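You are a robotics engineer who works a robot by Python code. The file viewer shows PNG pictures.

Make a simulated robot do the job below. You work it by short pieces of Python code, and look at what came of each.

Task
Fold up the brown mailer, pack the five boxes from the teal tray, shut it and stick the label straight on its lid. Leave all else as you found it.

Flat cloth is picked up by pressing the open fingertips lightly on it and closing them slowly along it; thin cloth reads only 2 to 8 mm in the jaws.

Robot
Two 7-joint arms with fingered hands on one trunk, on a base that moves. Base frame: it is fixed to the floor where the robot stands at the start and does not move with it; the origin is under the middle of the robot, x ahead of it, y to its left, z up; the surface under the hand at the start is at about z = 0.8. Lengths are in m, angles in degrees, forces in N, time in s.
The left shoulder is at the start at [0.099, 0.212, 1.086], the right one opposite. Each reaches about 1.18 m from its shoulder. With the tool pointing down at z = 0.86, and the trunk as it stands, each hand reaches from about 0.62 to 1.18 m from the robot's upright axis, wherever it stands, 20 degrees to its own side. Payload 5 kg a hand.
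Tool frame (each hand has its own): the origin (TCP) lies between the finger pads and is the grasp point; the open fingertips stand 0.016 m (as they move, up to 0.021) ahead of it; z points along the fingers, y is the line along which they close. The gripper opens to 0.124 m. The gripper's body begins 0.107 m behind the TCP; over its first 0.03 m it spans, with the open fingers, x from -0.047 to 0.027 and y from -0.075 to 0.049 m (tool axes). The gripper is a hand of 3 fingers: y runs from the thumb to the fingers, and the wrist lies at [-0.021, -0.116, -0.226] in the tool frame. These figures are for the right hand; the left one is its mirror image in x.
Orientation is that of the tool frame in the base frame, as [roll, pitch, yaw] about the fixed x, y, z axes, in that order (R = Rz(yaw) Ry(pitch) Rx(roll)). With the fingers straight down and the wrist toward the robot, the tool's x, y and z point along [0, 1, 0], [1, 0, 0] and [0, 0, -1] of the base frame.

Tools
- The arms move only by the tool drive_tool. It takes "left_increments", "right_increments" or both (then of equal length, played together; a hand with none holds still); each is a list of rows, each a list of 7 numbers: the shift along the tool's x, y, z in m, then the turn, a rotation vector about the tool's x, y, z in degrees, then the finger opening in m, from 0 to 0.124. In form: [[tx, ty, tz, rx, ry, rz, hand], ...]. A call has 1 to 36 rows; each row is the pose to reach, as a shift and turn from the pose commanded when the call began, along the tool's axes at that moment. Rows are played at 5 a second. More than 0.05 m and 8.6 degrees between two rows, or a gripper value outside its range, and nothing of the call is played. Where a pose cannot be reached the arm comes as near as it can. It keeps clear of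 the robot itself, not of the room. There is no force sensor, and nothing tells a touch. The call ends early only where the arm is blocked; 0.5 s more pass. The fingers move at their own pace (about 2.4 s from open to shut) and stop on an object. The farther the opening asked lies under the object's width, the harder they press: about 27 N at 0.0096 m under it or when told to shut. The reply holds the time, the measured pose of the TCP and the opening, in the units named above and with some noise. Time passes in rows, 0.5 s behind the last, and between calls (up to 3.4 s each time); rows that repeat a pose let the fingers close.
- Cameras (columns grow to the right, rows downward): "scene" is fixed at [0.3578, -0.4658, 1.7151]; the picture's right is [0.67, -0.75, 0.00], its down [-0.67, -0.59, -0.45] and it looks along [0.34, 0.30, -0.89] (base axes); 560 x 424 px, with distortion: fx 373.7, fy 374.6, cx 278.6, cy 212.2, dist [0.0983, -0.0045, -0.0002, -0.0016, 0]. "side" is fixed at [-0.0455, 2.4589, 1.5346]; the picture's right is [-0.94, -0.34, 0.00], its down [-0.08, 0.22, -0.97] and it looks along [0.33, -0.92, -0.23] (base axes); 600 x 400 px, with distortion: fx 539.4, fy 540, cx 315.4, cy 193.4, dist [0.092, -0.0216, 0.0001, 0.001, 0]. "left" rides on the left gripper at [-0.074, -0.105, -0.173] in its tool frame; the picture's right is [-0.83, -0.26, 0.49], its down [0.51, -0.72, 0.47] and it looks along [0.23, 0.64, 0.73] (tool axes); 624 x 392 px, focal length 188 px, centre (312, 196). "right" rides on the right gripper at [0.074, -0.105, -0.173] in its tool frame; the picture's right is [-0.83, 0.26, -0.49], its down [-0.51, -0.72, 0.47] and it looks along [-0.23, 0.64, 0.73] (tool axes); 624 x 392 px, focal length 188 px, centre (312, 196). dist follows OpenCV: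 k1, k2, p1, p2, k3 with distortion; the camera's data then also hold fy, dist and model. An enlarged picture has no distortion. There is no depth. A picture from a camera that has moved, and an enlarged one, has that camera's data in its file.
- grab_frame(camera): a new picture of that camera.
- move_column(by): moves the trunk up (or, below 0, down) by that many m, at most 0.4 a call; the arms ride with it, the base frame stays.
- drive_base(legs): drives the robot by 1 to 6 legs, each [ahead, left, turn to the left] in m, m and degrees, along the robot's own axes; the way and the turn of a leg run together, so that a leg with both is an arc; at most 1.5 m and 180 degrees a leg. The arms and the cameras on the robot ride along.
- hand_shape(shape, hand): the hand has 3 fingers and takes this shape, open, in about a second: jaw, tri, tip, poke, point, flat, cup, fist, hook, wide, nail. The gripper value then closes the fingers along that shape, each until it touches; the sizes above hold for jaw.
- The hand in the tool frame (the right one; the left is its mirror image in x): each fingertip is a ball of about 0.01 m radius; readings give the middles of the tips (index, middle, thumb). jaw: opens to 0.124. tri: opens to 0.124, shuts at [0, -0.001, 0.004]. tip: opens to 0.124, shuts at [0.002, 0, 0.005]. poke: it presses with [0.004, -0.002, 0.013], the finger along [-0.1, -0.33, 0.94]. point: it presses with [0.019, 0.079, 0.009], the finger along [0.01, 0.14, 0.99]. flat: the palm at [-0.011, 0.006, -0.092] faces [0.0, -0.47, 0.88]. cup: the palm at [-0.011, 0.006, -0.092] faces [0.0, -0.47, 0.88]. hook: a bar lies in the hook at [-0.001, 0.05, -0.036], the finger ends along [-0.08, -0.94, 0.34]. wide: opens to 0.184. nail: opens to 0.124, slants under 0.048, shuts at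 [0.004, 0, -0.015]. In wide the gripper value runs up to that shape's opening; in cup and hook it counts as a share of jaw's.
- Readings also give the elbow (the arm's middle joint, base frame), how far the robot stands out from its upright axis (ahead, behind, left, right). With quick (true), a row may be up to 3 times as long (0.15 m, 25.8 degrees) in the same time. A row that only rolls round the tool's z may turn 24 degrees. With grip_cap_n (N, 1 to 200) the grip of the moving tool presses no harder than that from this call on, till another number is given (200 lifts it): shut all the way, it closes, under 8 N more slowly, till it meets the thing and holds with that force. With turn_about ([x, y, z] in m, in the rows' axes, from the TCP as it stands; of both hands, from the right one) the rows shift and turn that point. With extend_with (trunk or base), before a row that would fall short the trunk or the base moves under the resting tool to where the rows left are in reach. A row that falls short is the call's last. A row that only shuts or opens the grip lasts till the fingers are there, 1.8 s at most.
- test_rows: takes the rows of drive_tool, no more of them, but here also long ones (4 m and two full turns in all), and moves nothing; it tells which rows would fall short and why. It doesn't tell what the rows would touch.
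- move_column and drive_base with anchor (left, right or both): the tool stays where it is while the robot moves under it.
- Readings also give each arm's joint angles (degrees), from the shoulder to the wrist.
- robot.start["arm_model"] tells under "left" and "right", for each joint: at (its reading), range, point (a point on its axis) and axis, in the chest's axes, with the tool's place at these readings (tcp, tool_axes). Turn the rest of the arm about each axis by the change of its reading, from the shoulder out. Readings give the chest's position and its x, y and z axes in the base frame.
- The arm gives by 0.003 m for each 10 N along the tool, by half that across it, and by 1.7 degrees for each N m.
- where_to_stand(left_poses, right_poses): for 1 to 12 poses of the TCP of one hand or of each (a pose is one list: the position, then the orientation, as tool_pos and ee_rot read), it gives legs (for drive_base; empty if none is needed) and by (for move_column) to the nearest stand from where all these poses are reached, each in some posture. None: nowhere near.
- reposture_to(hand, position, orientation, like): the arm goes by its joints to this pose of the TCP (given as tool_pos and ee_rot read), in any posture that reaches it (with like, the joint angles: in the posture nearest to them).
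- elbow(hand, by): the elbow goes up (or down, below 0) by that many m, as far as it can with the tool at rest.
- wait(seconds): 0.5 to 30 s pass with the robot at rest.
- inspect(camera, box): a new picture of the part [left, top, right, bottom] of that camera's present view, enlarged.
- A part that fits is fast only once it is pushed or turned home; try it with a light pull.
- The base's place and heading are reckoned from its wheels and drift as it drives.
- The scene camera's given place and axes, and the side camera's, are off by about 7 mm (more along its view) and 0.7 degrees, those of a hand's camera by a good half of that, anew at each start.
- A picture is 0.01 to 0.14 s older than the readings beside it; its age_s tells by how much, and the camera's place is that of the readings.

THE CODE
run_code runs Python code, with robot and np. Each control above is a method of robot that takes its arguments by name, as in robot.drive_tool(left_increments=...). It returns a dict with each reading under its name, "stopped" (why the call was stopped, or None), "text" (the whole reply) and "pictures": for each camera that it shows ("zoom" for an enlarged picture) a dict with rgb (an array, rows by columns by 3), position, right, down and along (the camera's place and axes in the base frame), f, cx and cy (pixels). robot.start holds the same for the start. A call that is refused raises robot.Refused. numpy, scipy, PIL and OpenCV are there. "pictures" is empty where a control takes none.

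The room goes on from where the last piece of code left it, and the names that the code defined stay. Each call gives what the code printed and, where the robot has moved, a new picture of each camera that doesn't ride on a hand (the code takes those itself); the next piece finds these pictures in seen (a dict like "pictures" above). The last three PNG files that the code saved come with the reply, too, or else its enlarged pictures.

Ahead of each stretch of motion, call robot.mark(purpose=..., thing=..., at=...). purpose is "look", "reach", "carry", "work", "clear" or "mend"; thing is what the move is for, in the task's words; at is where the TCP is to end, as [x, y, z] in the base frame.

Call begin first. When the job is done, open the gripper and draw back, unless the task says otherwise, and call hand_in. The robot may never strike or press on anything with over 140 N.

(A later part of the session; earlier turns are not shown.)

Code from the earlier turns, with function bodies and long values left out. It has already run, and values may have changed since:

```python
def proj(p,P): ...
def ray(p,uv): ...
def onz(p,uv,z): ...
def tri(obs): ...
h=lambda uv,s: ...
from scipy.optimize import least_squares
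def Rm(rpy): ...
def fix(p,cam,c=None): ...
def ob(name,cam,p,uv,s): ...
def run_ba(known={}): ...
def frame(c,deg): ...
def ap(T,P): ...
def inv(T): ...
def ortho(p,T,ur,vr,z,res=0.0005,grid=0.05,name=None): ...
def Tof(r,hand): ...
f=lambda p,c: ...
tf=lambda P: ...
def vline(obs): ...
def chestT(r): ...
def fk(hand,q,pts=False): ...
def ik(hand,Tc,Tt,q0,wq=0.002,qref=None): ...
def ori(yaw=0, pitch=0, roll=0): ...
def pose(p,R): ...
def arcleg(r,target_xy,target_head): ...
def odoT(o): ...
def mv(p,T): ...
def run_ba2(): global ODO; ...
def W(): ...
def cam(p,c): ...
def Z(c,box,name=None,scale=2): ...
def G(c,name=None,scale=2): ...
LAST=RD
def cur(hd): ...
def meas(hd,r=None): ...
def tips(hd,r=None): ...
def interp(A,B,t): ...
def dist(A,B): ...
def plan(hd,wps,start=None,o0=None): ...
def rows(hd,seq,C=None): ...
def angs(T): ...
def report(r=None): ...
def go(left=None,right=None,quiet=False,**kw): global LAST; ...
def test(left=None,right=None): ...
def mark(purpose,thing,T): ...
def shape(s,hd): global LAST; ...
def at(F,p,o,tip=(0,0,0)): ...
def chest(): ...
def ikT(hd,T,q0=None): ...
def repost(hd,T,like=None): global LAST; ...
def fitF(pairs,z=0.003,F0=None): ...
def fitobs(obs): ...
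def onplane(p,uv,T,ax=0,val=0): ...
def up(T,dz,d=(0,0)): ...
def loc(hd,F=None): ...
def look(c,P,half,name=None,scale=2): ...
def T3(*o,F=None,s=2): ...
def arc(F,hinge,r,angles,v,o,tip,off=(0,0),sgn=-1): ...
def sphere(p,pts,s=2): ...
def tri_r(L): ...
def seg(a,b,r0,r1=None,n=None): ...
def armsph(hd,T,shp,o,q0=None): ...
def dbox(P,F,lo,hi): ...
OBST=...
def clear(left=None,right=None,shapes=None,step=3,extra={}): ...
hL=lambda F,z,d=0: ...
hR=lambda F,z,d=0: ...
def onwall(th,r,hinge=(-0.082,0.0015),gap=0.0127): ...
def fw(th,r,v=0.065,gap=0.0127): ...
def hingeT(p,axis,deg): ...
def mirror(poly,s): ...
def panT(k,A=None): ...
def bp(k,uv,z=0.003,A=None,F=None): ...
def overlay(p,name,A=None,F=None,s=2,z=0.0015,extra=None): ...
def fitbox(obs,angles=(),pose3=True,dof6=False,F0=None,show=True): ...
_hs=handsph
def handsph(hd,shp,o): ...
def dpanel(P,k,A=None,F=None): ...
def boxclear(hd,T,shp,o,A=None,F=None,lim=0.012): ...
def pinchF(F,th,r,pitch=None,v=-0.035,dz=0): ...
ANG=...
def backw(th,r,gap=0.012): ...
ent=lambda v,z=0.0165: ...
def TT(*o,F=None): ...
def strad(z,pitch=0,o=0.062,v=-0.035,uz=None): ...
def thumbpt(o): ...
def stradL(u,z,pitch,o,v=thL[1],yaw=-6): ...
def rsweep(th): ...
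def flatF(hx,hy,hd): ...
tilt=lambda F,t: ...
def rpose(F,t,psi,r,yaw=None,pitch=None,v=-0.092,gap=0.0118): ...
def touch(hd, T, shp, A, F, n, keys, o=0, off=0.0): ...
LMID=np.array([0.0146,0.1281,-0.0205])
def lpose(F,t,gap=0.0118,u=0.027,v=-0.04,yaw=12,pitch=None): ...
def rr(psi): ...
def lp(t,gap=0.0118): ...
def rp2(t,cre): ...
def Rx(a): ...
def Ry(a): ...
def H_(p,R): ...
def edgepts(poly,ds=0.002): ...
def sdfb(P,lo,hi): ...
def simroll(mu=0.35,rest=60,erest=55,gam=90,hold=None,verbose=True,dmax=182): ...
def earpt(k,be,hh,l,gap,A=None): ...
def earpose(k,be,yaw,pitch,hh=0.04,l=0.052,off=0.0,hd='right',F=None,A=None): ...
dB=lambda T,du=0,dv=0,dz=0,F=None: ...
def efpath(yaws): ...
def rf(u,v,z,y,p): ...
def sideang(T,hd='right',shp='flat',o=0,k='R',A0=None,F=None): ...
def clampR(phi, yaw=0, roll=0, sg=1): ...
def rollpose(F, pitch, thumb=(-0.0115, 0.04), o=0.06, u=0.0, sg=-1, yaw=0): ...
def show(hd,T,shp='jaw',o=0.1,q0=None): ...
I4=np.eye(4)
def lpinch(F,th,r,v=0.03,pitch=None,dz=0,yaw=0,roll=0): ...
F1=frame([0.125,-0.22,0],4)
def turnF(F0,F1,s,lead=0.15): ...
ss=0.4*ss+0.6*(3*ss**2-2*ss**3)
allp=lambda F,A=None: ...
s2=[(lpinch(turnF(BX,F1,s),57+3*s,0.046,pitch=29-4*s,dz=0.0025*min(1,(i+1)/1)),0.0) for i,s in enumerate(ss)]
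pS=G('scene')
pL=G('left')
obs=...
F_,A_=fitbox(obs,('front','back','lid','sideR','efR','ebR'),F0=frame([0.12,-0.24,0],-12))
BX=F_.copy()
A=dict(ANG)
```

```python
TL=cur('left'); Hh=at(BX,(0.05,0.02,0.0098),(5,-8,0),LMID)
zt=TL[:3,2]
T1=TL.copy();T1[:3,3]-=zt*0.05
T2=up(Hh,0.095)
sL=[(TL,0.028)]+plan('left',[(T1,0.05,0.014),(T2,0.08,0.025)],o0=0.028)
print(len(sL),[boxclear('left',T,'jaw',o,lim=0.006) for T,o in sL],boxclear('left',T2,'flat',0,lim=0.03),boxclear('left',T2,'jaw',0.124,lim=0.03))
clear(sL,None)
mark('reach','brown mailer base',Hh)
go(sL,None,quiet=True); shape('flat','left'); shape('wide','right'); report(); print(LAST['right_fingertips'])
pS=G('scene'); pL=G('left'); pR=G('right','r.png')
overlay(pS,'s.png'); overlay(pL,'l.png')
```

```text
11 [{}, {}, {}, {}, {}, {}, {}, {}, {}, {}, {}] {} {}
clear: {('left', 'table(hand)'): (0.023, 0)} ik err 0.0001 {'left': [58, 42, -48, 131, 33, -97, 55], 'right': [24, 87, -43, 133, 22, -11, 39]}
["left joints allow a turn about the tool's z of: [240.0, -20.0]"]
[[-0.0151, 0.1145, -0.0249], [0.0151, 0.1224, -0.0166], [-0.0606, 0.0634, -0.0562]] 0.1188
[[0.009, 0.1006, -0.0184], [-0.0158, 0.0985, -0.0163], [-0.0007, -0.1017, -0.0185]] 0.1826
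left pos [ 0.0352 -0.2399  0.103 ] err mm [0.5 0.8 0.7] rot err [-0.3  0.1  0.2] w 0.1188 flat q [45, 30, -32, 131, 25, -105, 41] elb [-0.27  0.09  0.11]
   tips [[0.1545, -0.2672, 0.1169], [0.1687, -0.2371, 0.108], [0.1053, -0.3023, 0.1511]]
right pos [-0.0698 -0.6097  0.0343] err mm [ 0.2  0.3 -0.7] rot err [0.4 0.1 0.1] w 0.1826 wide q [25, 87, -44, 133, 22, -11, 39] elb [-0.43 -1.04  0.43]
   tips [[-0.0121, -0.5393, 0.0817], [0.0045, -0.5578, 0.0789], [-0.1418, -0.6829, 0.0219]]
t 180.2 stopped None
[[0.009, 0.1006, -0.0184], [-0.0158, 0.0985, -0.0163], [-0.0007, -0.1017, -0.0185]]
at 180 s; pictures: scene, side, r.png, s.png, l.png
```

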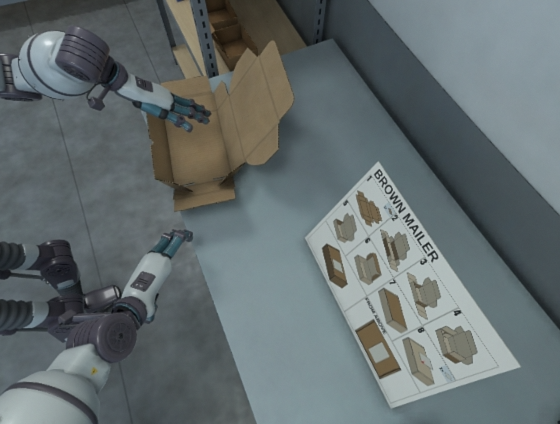

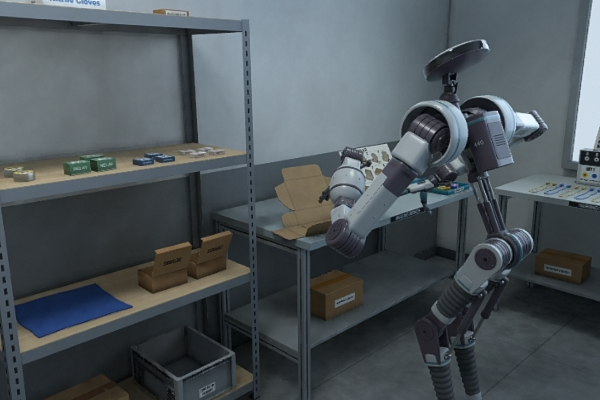

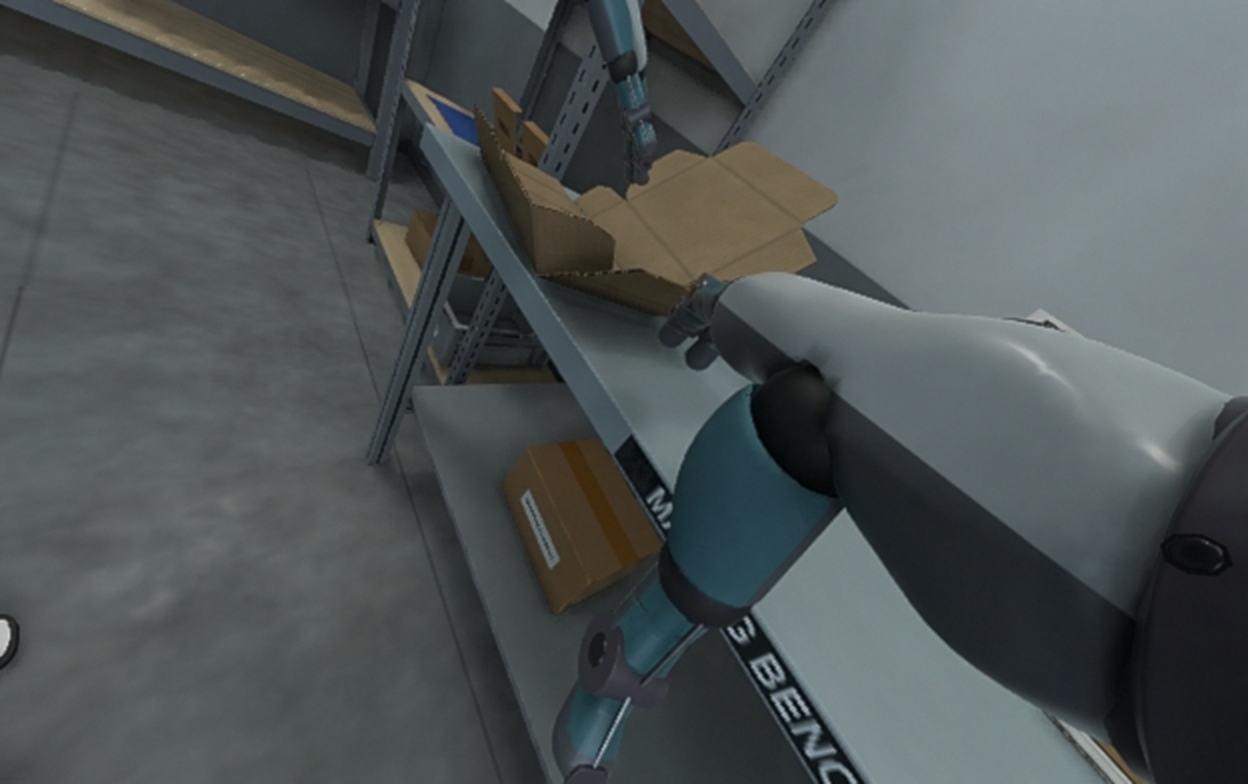

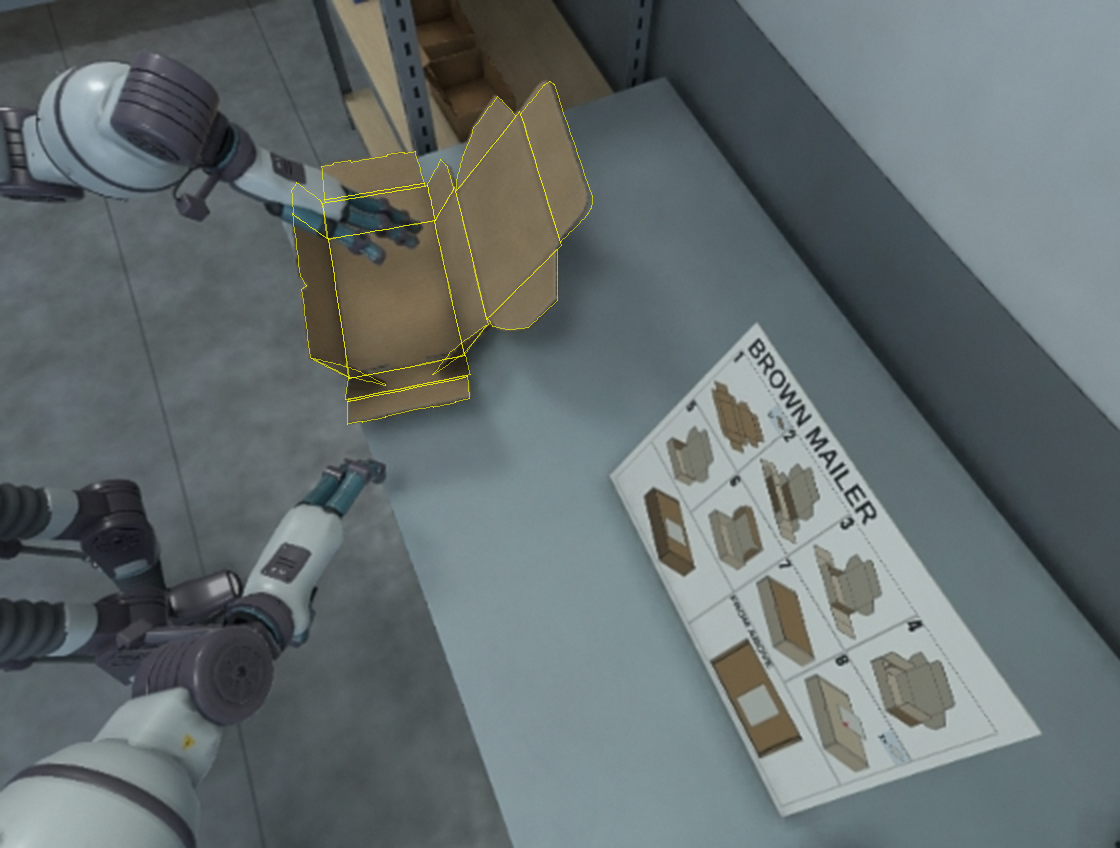

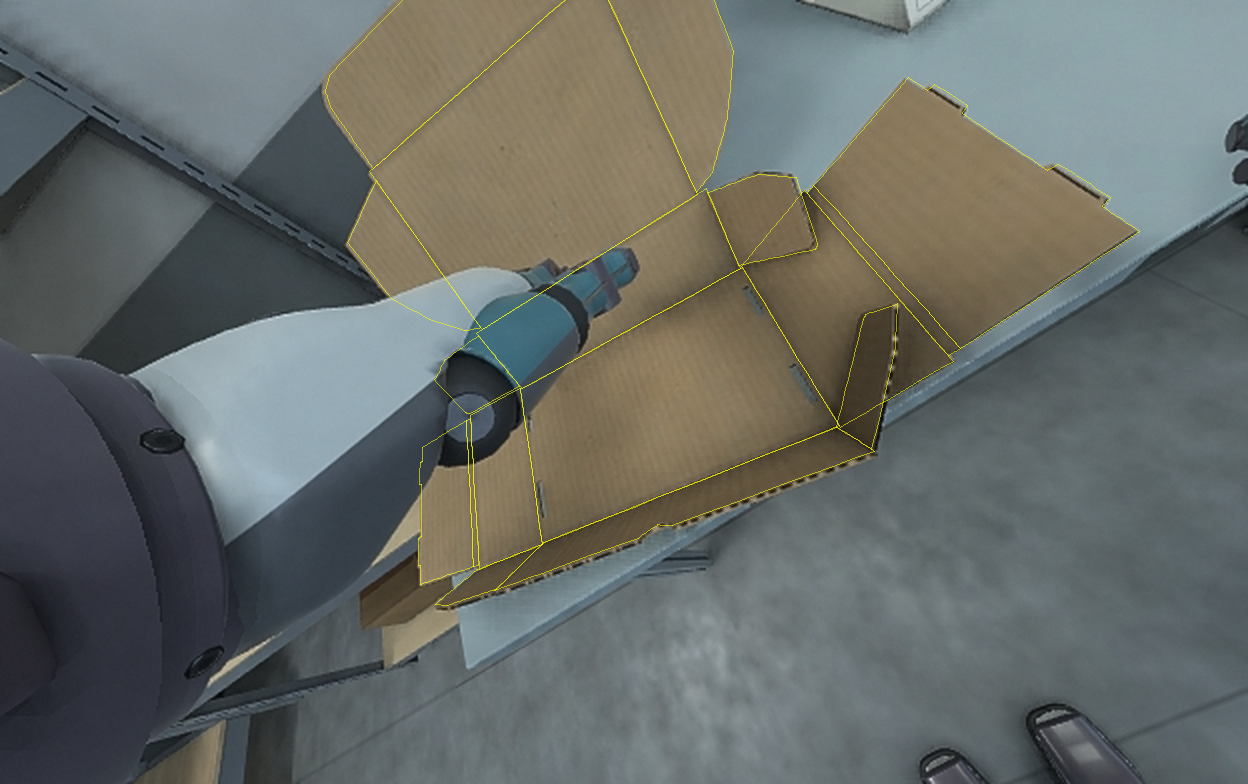

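```python
TR=meas('right'); c_=ap(TR,(0,0,-0.05))
pa=look('side',c_,0.13,'z1.png'); pb=look('scene',c_,0.13,'z2.png')
print(np.round(inv(TR)[:3,:3]@(pa['position']-c_)/np.linalg.norm(pa['position']-c_),2))
```

```text
[ 0.95  0.25 -0.17]
at 180 s; pictures: z1.png, z2.png
```

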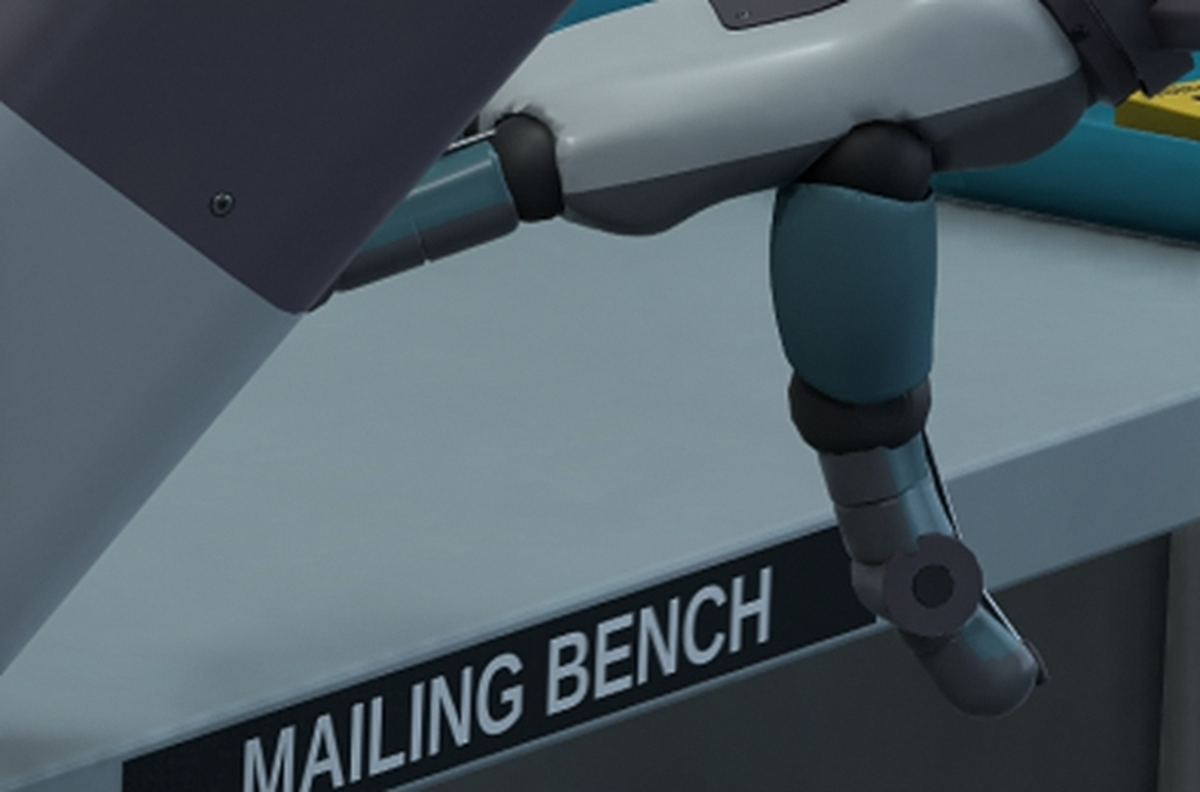

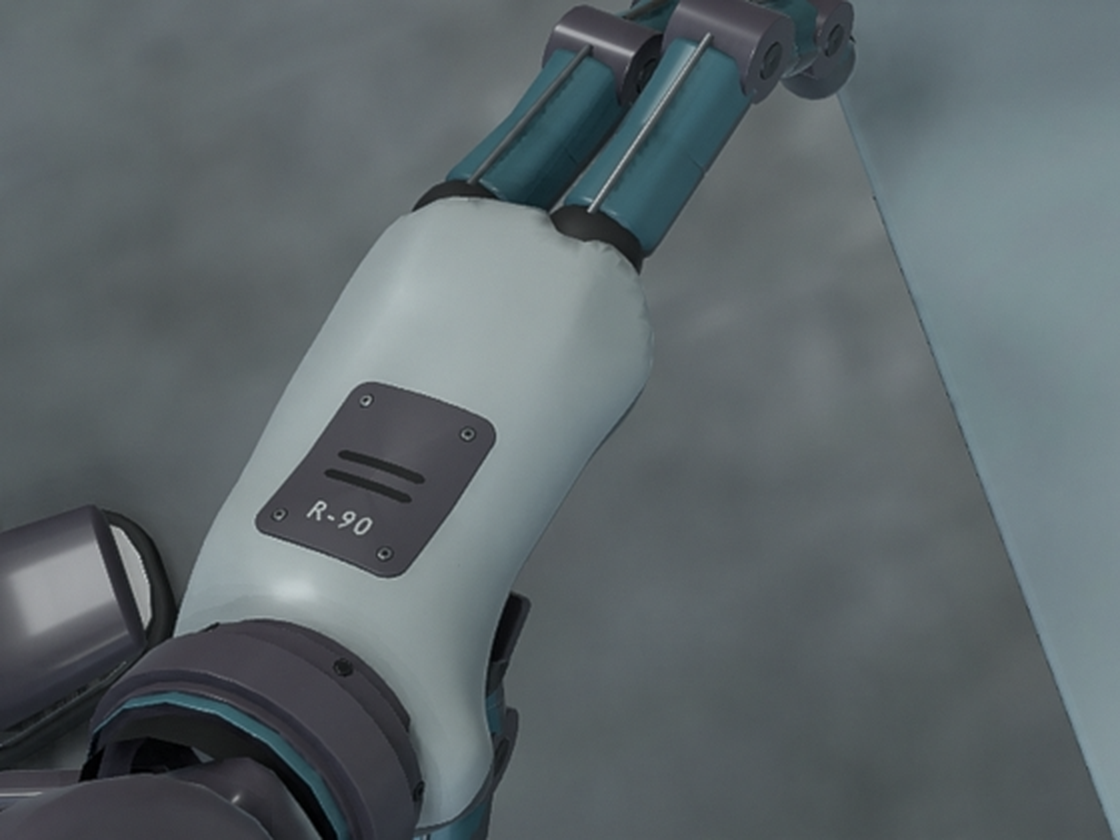

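```python
def toolpt(p,uv,x,s=2,T=None):
    T=TR if T is None else T;d=ray(p,h(uv,s))[0];o=p['position'];dl=T[:3,:3].T@d;ol=ap(inv(T),o);return ol+dl*(x-ol[0])/dl[0]
P={n:toolpt(pa,uv,x) for n,uv,x in[('cmc',(866,160),0.01),('mcp',(860,410),0.002),('ip',(932,586),0.012),('tip',(985,667),0),('imcp',(528,165),0.012),('pad',(925,672),0),('ipin',(855,580),0),('palm',(640,232),0),('prox',(340,290),0.01)]}
off=P['tip']-np.array([-0.0007,-0.1017,-0.0185]);print(off)
for n,v in P.items(): print(n,(v-off).round(4))
pb=look('scene',ap(TR,(0,0.08,-0.04)),0.06,'z2.png')
pc=look('right',ap(TR,(0,0.08,-0.04)),0.07,'z3.png')
```

```text
[0.0007 0.0002 0.0022]
cmc [ 0.0093 -0.0353 -0.1204]
mcp [ 0.0013 -0.0551 -0.0658]
ip [ 0.0113 -0.0808 -0.0348]
tip [-0.0007 -0.1017 -0.0185]
imcp [ 0.0113  0.0351 -0.0983]
pad [-0.0007 -0.0894 -0.0136]
ipin [-0.0007 -0.0676 -0.0289]
palm [-0.0007  0.0038 -0.0892]
prox [ 0.0093  0.0646 -0.0597]
at 180 s; pictures: z2.png, z3.png
```

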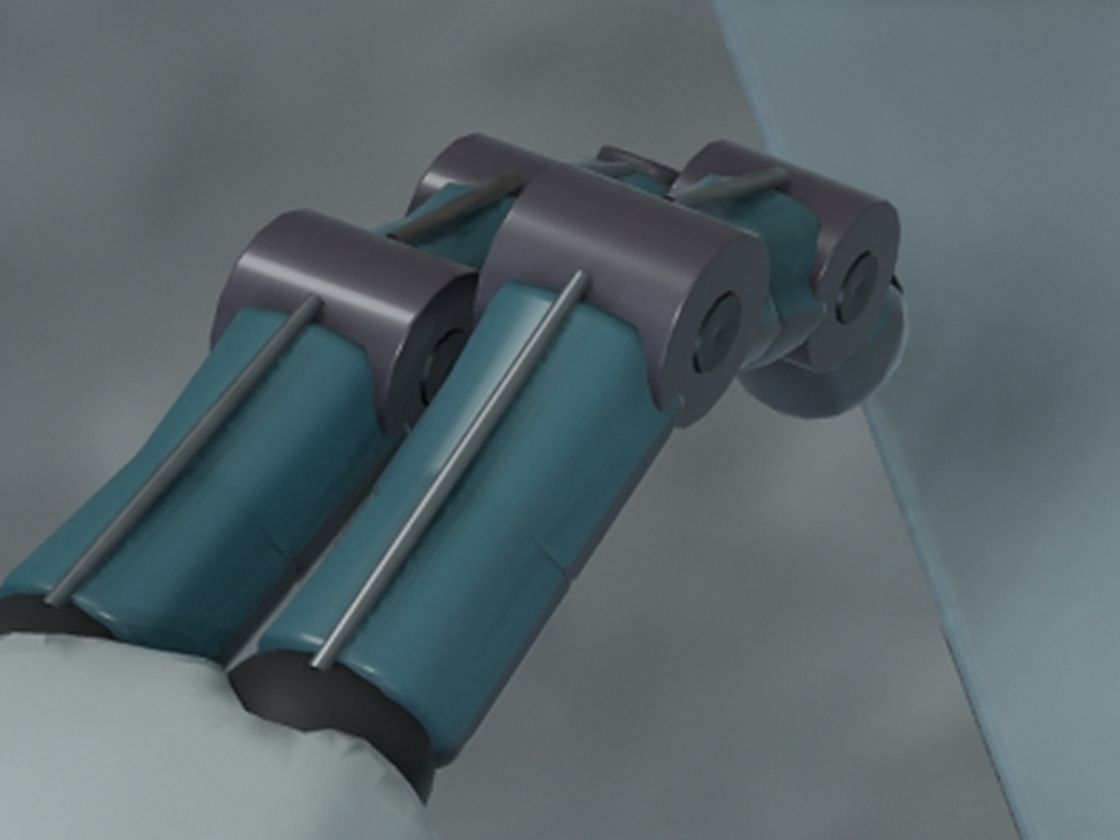

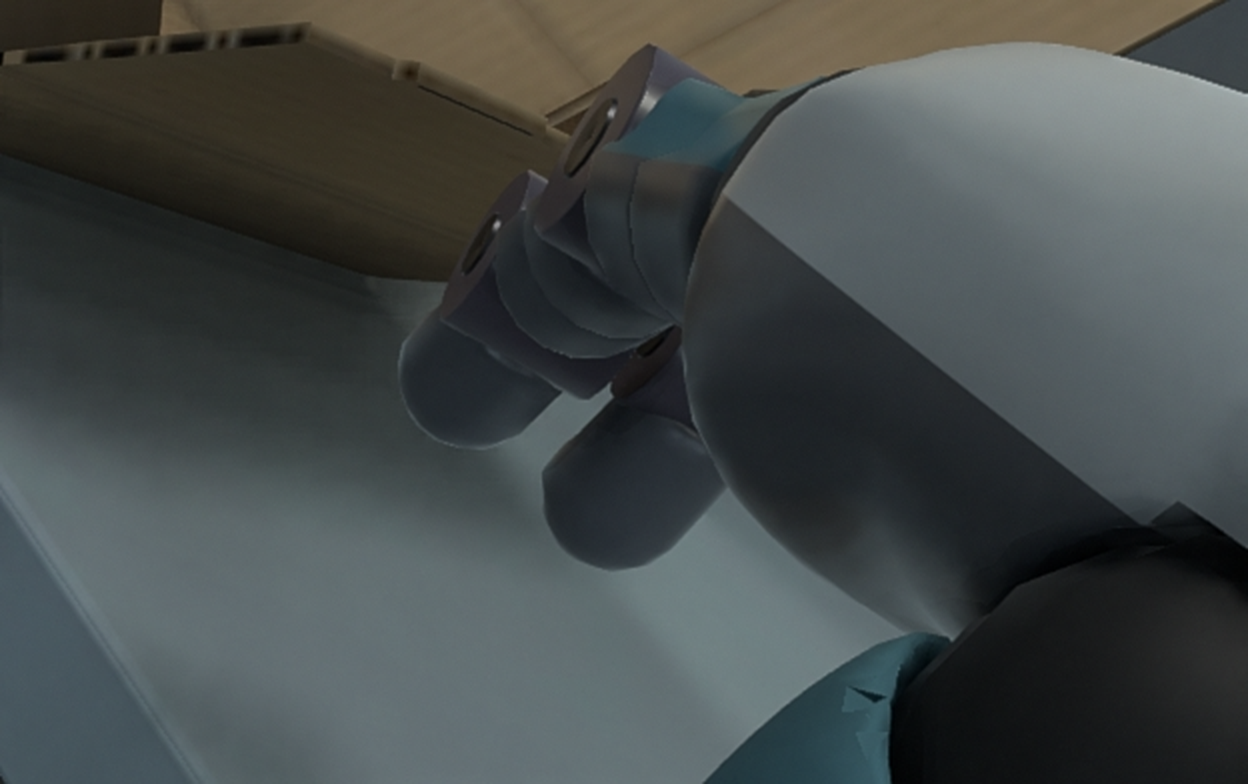

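```python
pa=look('side',(0.7,-0.25,0.1),0.45,'z1.png'); pb=look('scene',(0.68,-0.2,0.05),0.3,'z2.png'); pc=look('side',(-0.25,-0.34,-0.35),0.6,'z3.png')
print(OBST['board'],OBST['stand'],OBST['wall'])
```

```text
(array([[ 0.8732,  0.    ,  0.4873,  0.277 ],
       [ 0.    ,  1.    ,  0.    ,  0.    ],
       [-0.4873,  0.    ,  0.8732,  0.    ],
       [ 0.    ,  0.    ,  0.    ,  1.    ]]), (0, -1.08, 0), (0.006, -0.643, 0.31)) (array([[1., 0., 0., 0.],
       [0., 1., 0., 0.],
       [0., 0., 1., 0.],
       [0., 0., 0., 1.]]), (0.28, -1.08, 0), (0.47, -0.643, 0.004)) (array([[1., 0., 0., 0.],
       [0., 1., 0., 0.],
       [0., 0., 1., 0.],
       [0., 0., 0., 1.]]), (0.71, -2, -1), (1, 2, 2))
at 180 s; pictures: z1.png, z2.png, z3.png
```

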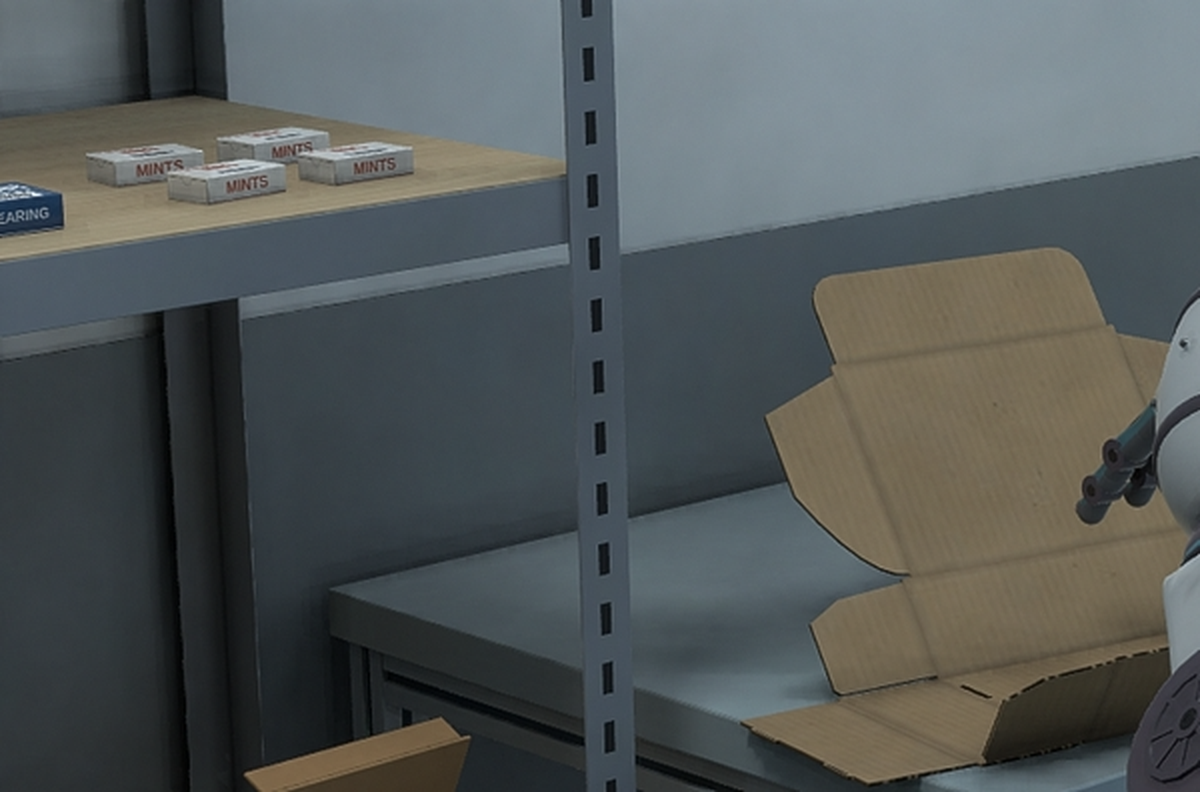

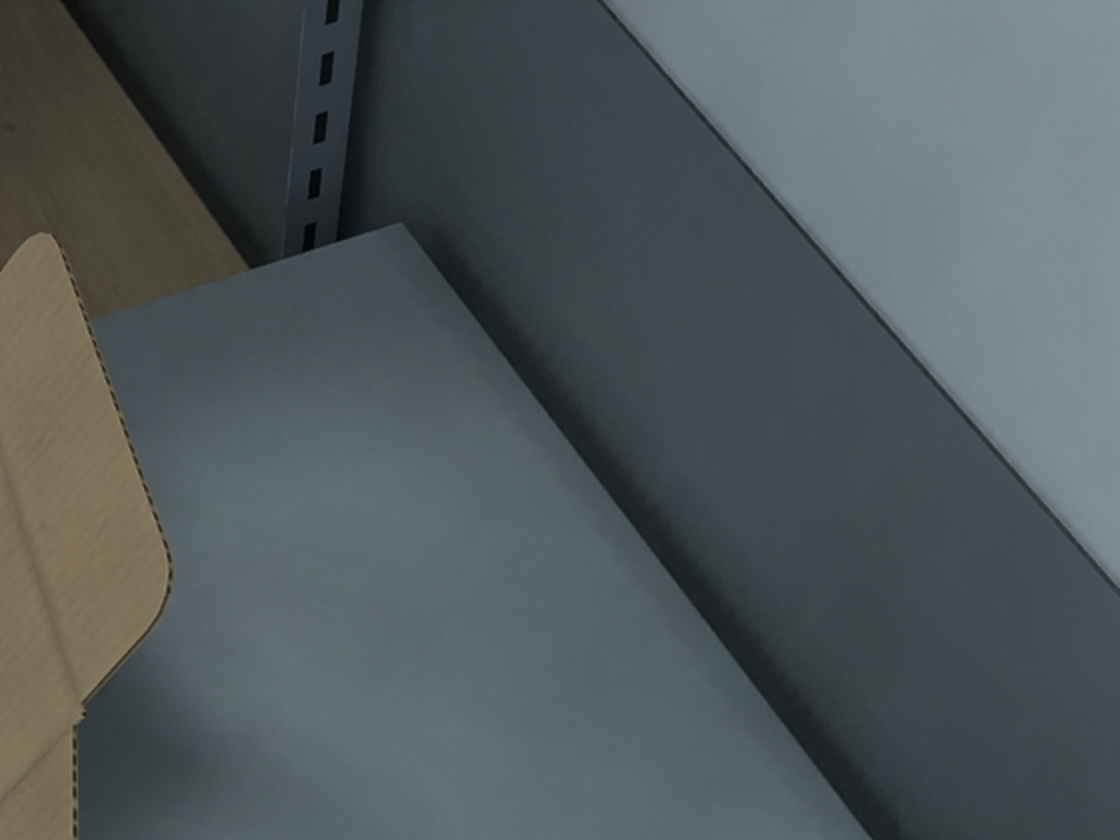

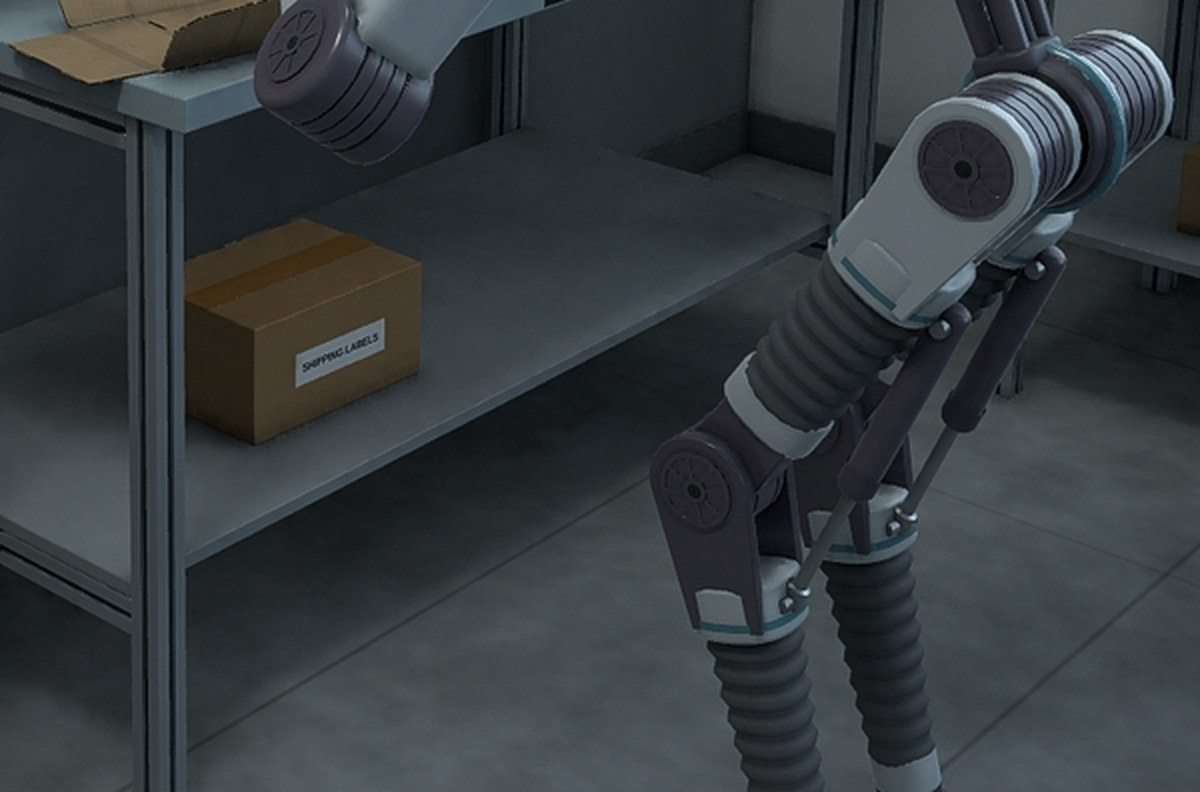

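```python
def linefit(obs):
    def res(x):
        r=[]
        for p,uv in obs:
            d=ray(p,h(uv,2))[0];o=p['position'];n=np.cross(d,[0,1,0]);n/=np.linalg.norm(n);r.append((np.array([x[0],0,x[1]])-o)@n*1000)
        return r
    s=least_squares(res,[0.72,0.2]);print(s.x,np.round(s.fun,1))
linefit([(pa,(245,319)),(pa,(630,251)),(pa,(1195,157)),(pb,(605,3)),(pb,(1118,590))])
linefit([(pa,(331,589)),(pa,(780,483)),(pb,(402,223)),(pb,(868,836))])
CH0=chest()
def showat(hd,T,shp,o,dx,dy,q0=None,dz=0):
    global chest
    c0=chest; chest=lambda: up(CH0,dz,(dx,dy))
    try: s=show(hd,T,shp,o,q0)
    finally: chest=c0
    return s
Fw=frame([0.64,-0.25,0],0)
OBST['wall']=(I4,(0.722,-2,-1),(1,2,2))
for dx,dy in [(0.2,0),(0.2,0.1),(0.25,0.15)]:
    print(dx,dy,'L pinch',showat('left',lpinch(Fw,90,0.046,v=0.0),'jaw',0,dx,dy))
    for y_,p_ in [(-30,45),(-30,25),(-15,25),(-15,0),(0,0)]:
        print('   R',y_,p_,showat('right',rollpose(Fw,p_,thumb=(-0.012,0.05),o=0.05,u=-0.02,yaw=y_),'jaw',0.05,dx,dy,q0=[60,40,-60,70,60,-50,0]))
```

```text
[0.7178 0.201 ] [ 0.5 -1.2  0.7  0.1 -0.1]
[ 0.6973 -0.0002] [ 0.6 -0.6  0.3 -0.3]
0.2 0 L pinch [68, 19, -39, 81, 21, -78, 33] e0.000 {}
   R -30 45 [69, 15, -29, 52, 109, -48, -82] e0.000 {'board': -0.072, 'stand': 0.067, 'wall': 0.053, 'tab': 0.07}
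   R -30 25 [78, 18, -46, 52, 94, -47, -58] e0.000 {'board': -0.05, 'wall': 0.042}
   R -15 25 [83, 11, -42, 36, 101, -64, -79] e0.000 {'board': -0.042, 'wall': 0.057}
   R -15 0 [92, 5, -56, 28, 86, -67, -66] e0.000 {'board': 0.03, 'wall': 0.047}
   R 0 0 [100, -5, -50, 3, 87, -76, -93] e0.008 {'board': 0.052, 'wall': 0.036}
0.2 0.1 L pinch [71, 11, -44, 77, 17, -79, 39] e0.000 {'post': 0.062, 'shelf': 0.066}
   R -30 45 [69, 19, -25, 49, 111, -56, -85] e0.000 {'board': -0.048, 'wall': 0.053}
   R -30 25 [77, 23, -41, 51, 98, -53, -65] e0.000 {'board': -0.028, 'wall': 0.042}
   R -15 25 [84, 16, -40, 33, 104, -70, -84] e0.000 {'board': -0.017, 'wall': 0.057}
   R -15 0 [91, 13, -55, 31, 88, -71, -70] e0.000 {'board': 0.047, 'wall': 0.047}
   R 0 0 [95, 6, -48, 16, 85, -80, -90] e0.004 {'wall': 0.03}
0.25 0.15 L pinch [68, 10, -47, 84, 14, -84, 44] e0.000 {'post': 0.022, 'shelf': 0.03}
   R -30 45 [62, 26, -24, 61, 113, -55, -82] e0.000 {'board': -0.051, 'stand': 0.067, 'wall': 0.053, 'tab': 0.065}
   R -30 25 [72, 31, -41, 63, 100, -52, -61] e0.000 {'board': -0.034, 'wall': 0.042}
   R -15 25 [76, 26, -40, 51, 106, -69, -78] e0.000 {'board': -0.031, 'wall': 0.057}
   R -15 0 [85, 25, -56, 52, 89, -71, -61] e0.000 {'board': 0.021, 'wall': 0.047}
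   R 0 0 [88, 22, -57, 44, 94, -79, -78] e0.000 {'board': 0.036, 'wall': 0.026}
at 180 s; pictures: none, as the robot has not moved
```

```python
def jawpts(o):
    I=lambda a,b,c:np.array([np.interp(o,[0,0.124,0.184],[a[i],b[i],c[i]]) for i in range(3)])
    th=[np.array((0.008,-0.035,-0.118)),I((0,-0.04,-0.06),(0,-0.053,-0.061),(0,-0.055,-0.066)),I((0,-0.032,-0.018),(0,-0.061,-0.0185),(0,-0.081,-0.035)),I((0,-0.011,0.004),(0,-0.072,0.002),(0,-0.102,-0.0185))]
    fs=[[np.array((x0,0.035,-0.095)),I((x0,0.047,-0.038),(x0,0.072,-0.046),(x0,0.082,-0.06)),I((x1,0.027,-0.012),(x1,0.08,-0.016),(x1,0.103,-0.038)),I((x1,0.01,0.005),(x1,0.072,0.0045),(x1,0.1,-0.0175))] for x0,x1 in((0.01,0.0088),(-0.017,-0.016))]
    return th,fs
_hs_old=_hs
def _hs(hd,shp,o):
    if shp not in('jaw','wide'): return _hs_old(hd,shp,o)
    th,fs=jawpts(o);S=seg(th[0],th[1],0.018,0.014)+seg(th[1],th[2],0.012)+seg(th[2],th[3],0.012,0.0112)
    for f_ in fs: S+=seg(f_[0],f_[1],0.012)+seg(f_[1],f_[2],0.0115,0.0105)+seg(f_[2],f_[3],0.0105,0.01)
    for x in(0.011,-0.017): S+=seg((x,0.022,-0.1),(x,-0.05,-0.14),0.018,0.022)
    S+=seg((0,-0.06,-0.15),(0,-0.08,-0.178),0.036)+[((-0.0,-0.116,-0.226),0.066)]+seg((0.03,-0.085,-0.185),(0.074,-0.112,-0.182),0.01)+[((0.074,-0.112,-0.182),0.024)]
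    P=np.array([s[0] for s in S],float);R=np.array([s[1] for s in S])
    if hd=='left': P[:,0]*=-1
    return P,R
def two(F,Pt,Pf,zh,hd='right',fi=None):
    """thumb tip at Pt, finger tips (middle of the two, or finger fi) at Pf; tool z as near zh as may be"""
    Pt,Pf=np.array(Pt,float),np.array(Pf,float);d=np.linalg.norm(Pf-Pt);m=np.array([1,1,1] if hd=='right' else [-1,1,1])
    def tp(o):
        th,fs=jawpts(o);return th[3]*m,((fs[0][3]+fs[1][3])/2 if fi is None else fs[fi][3])*m
    os_=np.linspace(0,0.184,93);o=float(np.interp(d,[np.linalg.norm(tp(o)[1]-tp(o)[0]) for o in os_],os_));a,b=tp(o)
    def bas(y,z): y=y/np.linalg.norm(y);z=z-y*(y@z);z=z/np.linalg.norm(z);return np.c_[np.cross(y,z),y,z]
    R=bas(Pf-Pt,np.array(zh,float))@bas(b-a,np.array([0,0,1.])).T
    return F@pose(Pt-R@a,R),o
def rollA(g,d,ab,af,k='R',A0=None,sp=0.56):
    A=dict(ANG if A0 is None else A0);A.update({'side'+k:g,'spine'+k:d*sp,'inner'+k:d*(1-sp),'back':ab,'front':af,'ef'+k:min(90,g+12),'eb'+k:min(90,g+12),'lid':-4 if ab<70 else -1});return A
def flappt(A,r,u,gap=0.0125,k='R'): return bp('inner'+k,(u,(0.208+r)*(1 if k=='L' else -1)),0.0015-gap,A,I4)
def backpt(A,hh,v,gap=0.0112): return bp('back',(0.081+hh,v),0.0015-gap,A,I4)
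WP=[(36,0,0.042,56,61,(0.122,-0.205,0.045)),(45,3,0.041,56,61,(0.126,-0.165,0.04)),(56,8,0.039,56,61,(0.126,-0.128,0.034)),(70,18,0.035,58,62,None),(80,25,0.032,70,70,None),(86,30,0.030,81,80,None),(90,38,0.028,90,89,None),(90,60,0.025,90,89,None),(90,80,0.022,90,89,None),(90,95,0.02,90,89,None)]
PL=[];q0=None
for g,d,r_,ab,af,pf in WP:
    A=rollA(g,d,ab,af);Pt=flappt(A,r_,0.025);Pf=backpt(A,0.04,-0.106) if pf is None else pf
    T,o=two(BX,Pt,Pf,(-0.1,1,-0.2),fi=1);PL.append((T,o,A,af))
    print(g,d,ab,Pt.round(3),np.round(Pf,3),round(o,3),angs(inv(BX)@T),'\n    ',boxclear('right',T,'wide',o,A,BX,0.008),show('right',T,'wide',o,q0));q0=ikT('right',T,q0)[0]
```

```text
36 0 56 [ 0.025 -0.234  0.063] [ 0.122 -0.205  0.045] 0.081 z[-0.29  0.94 -0.16] y[ 0.96  0.29 -0.02] 
     {'innerR': (0, (0, -51, 3))} [39, 47, -36, 95, 134, -31, -6] e0.000 {'tab': 0.026}
45 3 56 [ 0.025 -0.221  0.08 ] [ 0.126 -0.165  0.04 ] 0.101 z[-0.49  0.87 -0.06] y[ 0.86  0.47 -0.2 ] 
     {'innerR': (0, (0, -61, 2))} [43, 39, -31, 87, 122, -50, 12] e0.000 {'tab': 0.018}
56 8 56 [ 0.025 -0.201  0.098] [ 0.126 -0.128  0.034] 0.119 z[-0.55  0.83  0.04] y[ 0.77  0.53 -0.35] 
     {'back': (1, (9, 69, 5)), 'lid': (2, (9, 69, 5)), 'ebR': (3, (9, 69, 5)), 'innerR': (0, (0, -69, 2)), 'dustR': (1, (9, 69, 5))} [44, 32, -27, 84, 115, -59, 25] e0.000 {'tab': 0.001}
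70 18 58 [ 0.025 -0.168  0.112] [ 0.112 -0.106  0.029] 0.113 z[-0.48  0.87  0.12] y[ 0.72  0.47 -0.51] 
     {'back': (-1, (9, 67, 5)), 'lid': (3, (9, 67, 5)), 'innerR': (0, (0, -67, 2))} [42, 30, -25, 88, 108, -58, 42] e0.000 {'tab': 0.004}
80 25 70 [ 0.025 -0.144  0.115] [ 0.105 -0.106  0.035] 0.098 z[-0.37  0.93  0.05] y[ 0.76  0.33 -0.56] 
     {'back': (0, (-16, 59, 5)), 'innerR': (0, (0, -59, 2))} [40, 32, -26, 96, 96, -50, 55] e0.000 {'tab': 0.03}
86 30 81 [ 0.025 -0.13   0.114] [ 0.098 -0.106  0.039] 0.086 z[-0.29  0.96 -0.01] y[ 0.78  0.23 -0.58] 
     {'back': (0, (-16, 53, 5)), 'innerR': (0, (0, -53, 3))} [39, 34, -28, 101, 87, -45, 66] e0.000 {'tab': 0.048}
90 38 90 [ 0.025 -0.118  0.111] [ 0.092 -0.106  0.041] 0.076 z[-0.22  0.97 -0.07] y[ 0.8   0.14 -0.59] 
     {'back': (0, (-16, 48, 5)), 'innerR': (0, (0, -48, 3))} [39, 35, -30, 105, 75, -43, 77] e0.000 {'tab': 0.064}
90 60 90 [ 0.025 -0.109  0.104] [ 0.092 -0.106  0.041] 0.07 z[-0.15  0.98 -0.15] y[ 0.84  0.05 -0.54] 
     {'back': (0, (-16, 45, 5)), 'innerR': (0, (0, -45, 3))} [37, 34, -30, 108, 63, -42, 84] e0.000 {}
90 80 90 [ 0.025 -0.104  0.096] [ 0.092 -0.106  0.041] 0.064 z[-0.1   0.98 -0.19] y[ 0.88 -0.   -0.47] 
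     {'back': (0, (-16, 42, 5)), 'spineR': (8, (0, -46, -11)), 'innerR': (0, (0, -43, 3))} [35, 33, -29, 110, 54, -41, 86] e0.000 {}
90 95 90 [ 0.025 -0.102  0.09 ] [ 0.092 -0.106  0.041] 0.061 z[-0.07  0.97 -0.22] y[ 0.91 -0.03 -0.41] 
     {'back': (0, (-16, 40, 5)), 'spineR': (4, (0, -44, -11)), 'innerR': (0, (0, -41, 3))} [34, 31, -28, 111, 50, -40, 85] e0.000 {}
at 180 s; pictures: none, as the robot has not moved
```

```python
ZT_=[-0.27,-0.38,-0.47,-0.5,-0.42,-0.35,-0.3,-0.25,-0.22,-0.22]
def mkPL(F,WP):
    PL=[];q0=None
    for (g,d,r_,ab,af,pf),zt in zip(WP,ZT_):
        A=rollA(g,d,ab,af);Pt=flappt(A,r_,0.025);Pf=backpt(A,0.04,-0.106) if pf is None else pf
        T,o=two(F,Pt,Pf,(-0.1,1,zt),fi=1);PL.append((T,o,A,af))
        print(g,d,ab,round(o,3),boxclear('right',T,'wide',o,A,F,0.006),show('right',T,'wide',o,q0));q0=ikT('right',T,q0)[0]
    return PL
WP[2]=(56,8,0.039,56,61,(0.13,-0.13,0.032)); WP[1]=(45,3,0.041,56,61,(0.128,-0.17,0.038))
PL=mkPL(BX,WP)
Tpre=dB(PL[0][0],0.004,-0.012,-0.006); Tpre2=dB(PL[0][0],0.0,-0.06,0.0)
sR=plan('right',[(Tpre2,0.1,0.03,8),(Tpre,0.083,0.015)])
print(len(sR),[boxclear('right',T,'wide',o,lim=0.008) for T,o in sR])
Tp=lpinch(BX,61,0.046,v=-0.01,pitch=24)
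sL=plan('left',[(lpinch(BX,61,0.105,v=-0.005,pitch=18),0.06,0.02),(Tp,0.03,0.014)],o0=0.124)+[(Tp,0.0)]
print(len(sL),[boxclear('left',T,'jaw',o,lim=0.006) for T,o in sL])
clear(sL,sR,shapes={'left':'jaw'},step=1)
```

```text
36 0 56 0.081 {'innerR': (0, (0, -51, 3))} [42, 49, -40, 96, 131, -29, -4] e0.000 {'tab': 0.041}
45 3 56 0.101 {'innerR': (0, (0, -61, 2))} [49, 45, -41, 91, 118, -44, 16] e0.000 {'tab': 0.056}
56 8 56 0.122 {'back': (3, (9, 71, 5)), 'lid': (3, (9, 71, 5)), 'ebR': (5, (9, 71, 5)), 'innerR': (0, (0, -71, 2)), 'dustR': (3, (9, 71, 5))} [53, 39, -40, 86, 112, -57, 25] e0.000 {'tab': 0.056}
70 18 58 0.113 {'back': (-4, (9, 67, 5)), 'lid': (2, (9, 67, 5)), 'innerR': (0, (0, -67, 2))} [53, 36, -38, 87, 108, -60, 39] e0.000 {'tab': 0.049}
80 25 70 0.098 {'back': (0, (-16, 59, 5)), 'innerR': (0, (0, -59, 2))} [48, 38, -36, 95, 99, -50, 53] e0.000 {'tab': 0.052}
86 30 81 0.086 {'back': (0, (-16, 53, 5)), 'innerR': (0, (0, -53, 3))} [46, 39, -37, 100, 90, -44, 65] e0.000 {'tab': 0.061}
90 38 90 0.076 {'back': (0, (-16, 48, 5)), 'innerR': (0, (0, -48, 3))} [45, 40, -38, 104, 79, -40, 77] e0.000 {}
90 60 90 0.07 {'back': (0, (-16, 45, 5)), 'innerR': (0, (0, -45, 3))} [42, 39, -37, 108, 64, -38, 88] e0.000 {}
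90 80 90 0.064 {'back': (0, (-16, 42, 5)), 'innerR': (0, (0, -43, 3))} [39, 37, -35, 110, 54, -37, 91] e0.000 {}
90 95 90 0.061 {'back': (0, (-16, 40, 5)), 'spineR': (4, (0, -44, -11)), 'innerR': (0, (0, -41, 3))} [37, 35, -33, 111, 49, -37, 90] e0.000 {}
15 [{}, {}, {}, {}, {}, {}, {}, {}, {}, {}, {}, {}, {}, {}, {}]
12 [{}, {}, {}, {}, {}, {}, {}, {}, {}, {}, {}, {'front': (-2, (0, -11, 4))}]
clear: {('left', 'table(hand)'): (0.024, 10), ('right', 'table(arm)'): (0.031, 14), ('right', 'table(hand)'): (0.029, 14)} ik err 0.0276 {'left': [28, 47, -44, 138, -13, -64, 58], 'right': [29, 25, -4, 95, 95, -57, 11]}
at 180 s; pictures: none, as the robot has not moved
```

```python
test(sL,sR)
for hd,s in(('left',sL),('right',sR)):
    q0=None
    for T,o in s:
        q0,e,_=ikT(hd,T,q0); print(hd,q0.round().astype(int),round(e,3))
```

```text
left_increments 12 left hand would fall short: row 6 (row 6: joint 4 at its end (1 is at the shoulder); short by 0.01 m and 4.0 degrees; another posture of the arm reaches the last pose; with extend_with the robot looks for a place from which the rows are in reach)
left fingertips at the last pose, as now bent (base frame): [[0.696, 0.152, 0.922], [0.725, 0.169, 0.921], [0.627, 0.153, 0.926]]
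right_increments 15 every row is in reach
right fingertips at the last pose, as now bent (base frame): [[0.738, -0.113, 0.867], [0.735, -0.116, 0.842], [0.545, -0.054, 0.861]]
left [ 51  39 -42 133  28 -98  51] 0.0
left [ 54  45 -49 136  26 -92  57] 0.0
left [ 54  49 -53 139  21 -87  60] 0.0
left [ 52  52 -55 142  15 -83  63] 0.0
left [ 49  54 -57 143   7 -79  64] 0.009
left [ 43  55 -54 143   0 -76  64] 0.028
left [ 38  53 -50 143  -4 -73  61] 0.012
left [ 36  52 -50 142  -7 -71  61] 0.0
left [ 34  51 -49 141  -9 -68  61] 0.0
left [ 32  50 -49 139 -12 -66  61] 0.0
left [ 31  49 -48 138 -13 -65  61] 0.0
left [ 30  48 -47 138 -13 -64  60] 0.0
right [ 30  86 -48 132  34 -10  30] 0.0
right [ 42  84 -57 128  64  -9   9] 0.0
right [ 47  82 -61 124  94  -9 -14] 0.0
right [ 42  79 -53 121 111 -13 -24] 0.0
right [ 34  74 -42 117 116 -19 -24] 0.0
right [ 28  67 -32 113 116 -26 -19] 0.0
right [ 26  60 -24 109 113 -33 -13] 0.0
right [ 25  52 -18 105 110 -40  -7] 0.0
right [ 25  45 -13 102 108 -46  -2] 0.0
right [ 26  39  -9  99 106 -50   3] 0.0
right [ 27  33  -6  95 105 -54   8] 0.0
right [ 28  30  -5  95 101 -55  10] 0.0
right [ 28  27  -4  95  99 -56  10] 0.0
right [ 29  26  -4  95  97 -57  11] 0.0
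right [ 29  25  -4  95  95 -57  11] 0.0
at 180 s; pictures: scene, side
```

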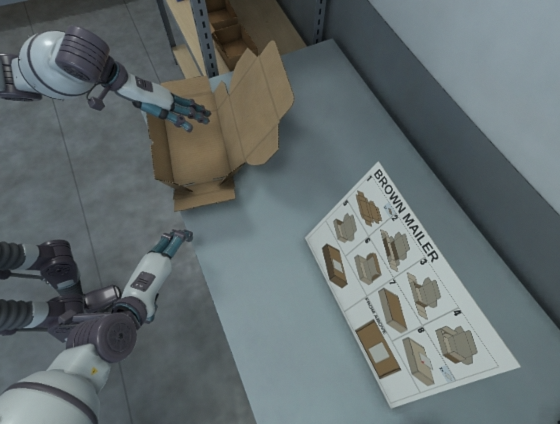

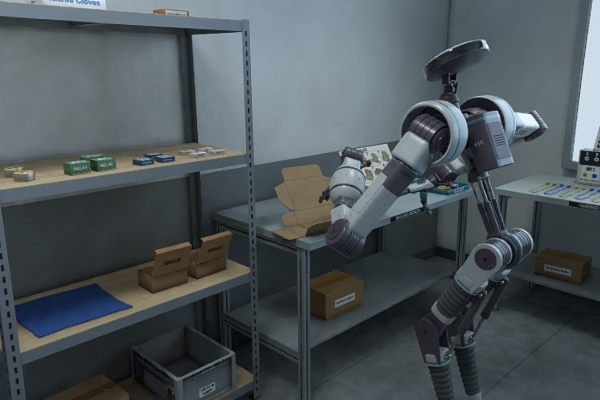

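```python
LP=dict(v=-0.008,roll=-8)
Tp=lpinch(BX,61,0.046,pitch=21,**LP)
sL=plan('left',[(lpinch(BX,63,0.092,pitch=7,**LP),0.06,0.02),(Tp,0.03,0.014)],o0=0.124)+[(Tp,0.0)]
print(len(sL),[boxclear('left',T,'jaw',o,lim=0.006) for T,o in sL])
q0=None;qq=[]
for T,o in sL: q0,e,_=ikT('left',T,q0);qq.append((round(q0[3]),round(e,3)))
print(qq)
r_=robot.test_rows(left_increments=rows('left',sL)); print(r_['text'][:300])
```

```text
11 [{}, {}, {}, {}, {}, {}, {}, {}, {}, {}, {'front': (-2, (0, -11, 4))}]
[(132, np.float64(0.0)), (135, np.float64(0.0)), (136, np.float64(0.0)), (138, np.float64(0.0)), (140, np.float64(0.0)), (141, np.float64(0.0)), (140, np.float64(0.0)), (139, np.float64(0.0)), (138, np.float64(0.0)), (137, np.float64(0.0)), (137, np.float64(0.0))]
every row is in reach
left fingertips at the last pose, as now bent (base frame): [[0.703, 0.155, 0.919], [0.733, 0.171, 0.912], [0.635, 0.161, 0.931]]
at 180 s; pictures: scene, side
```

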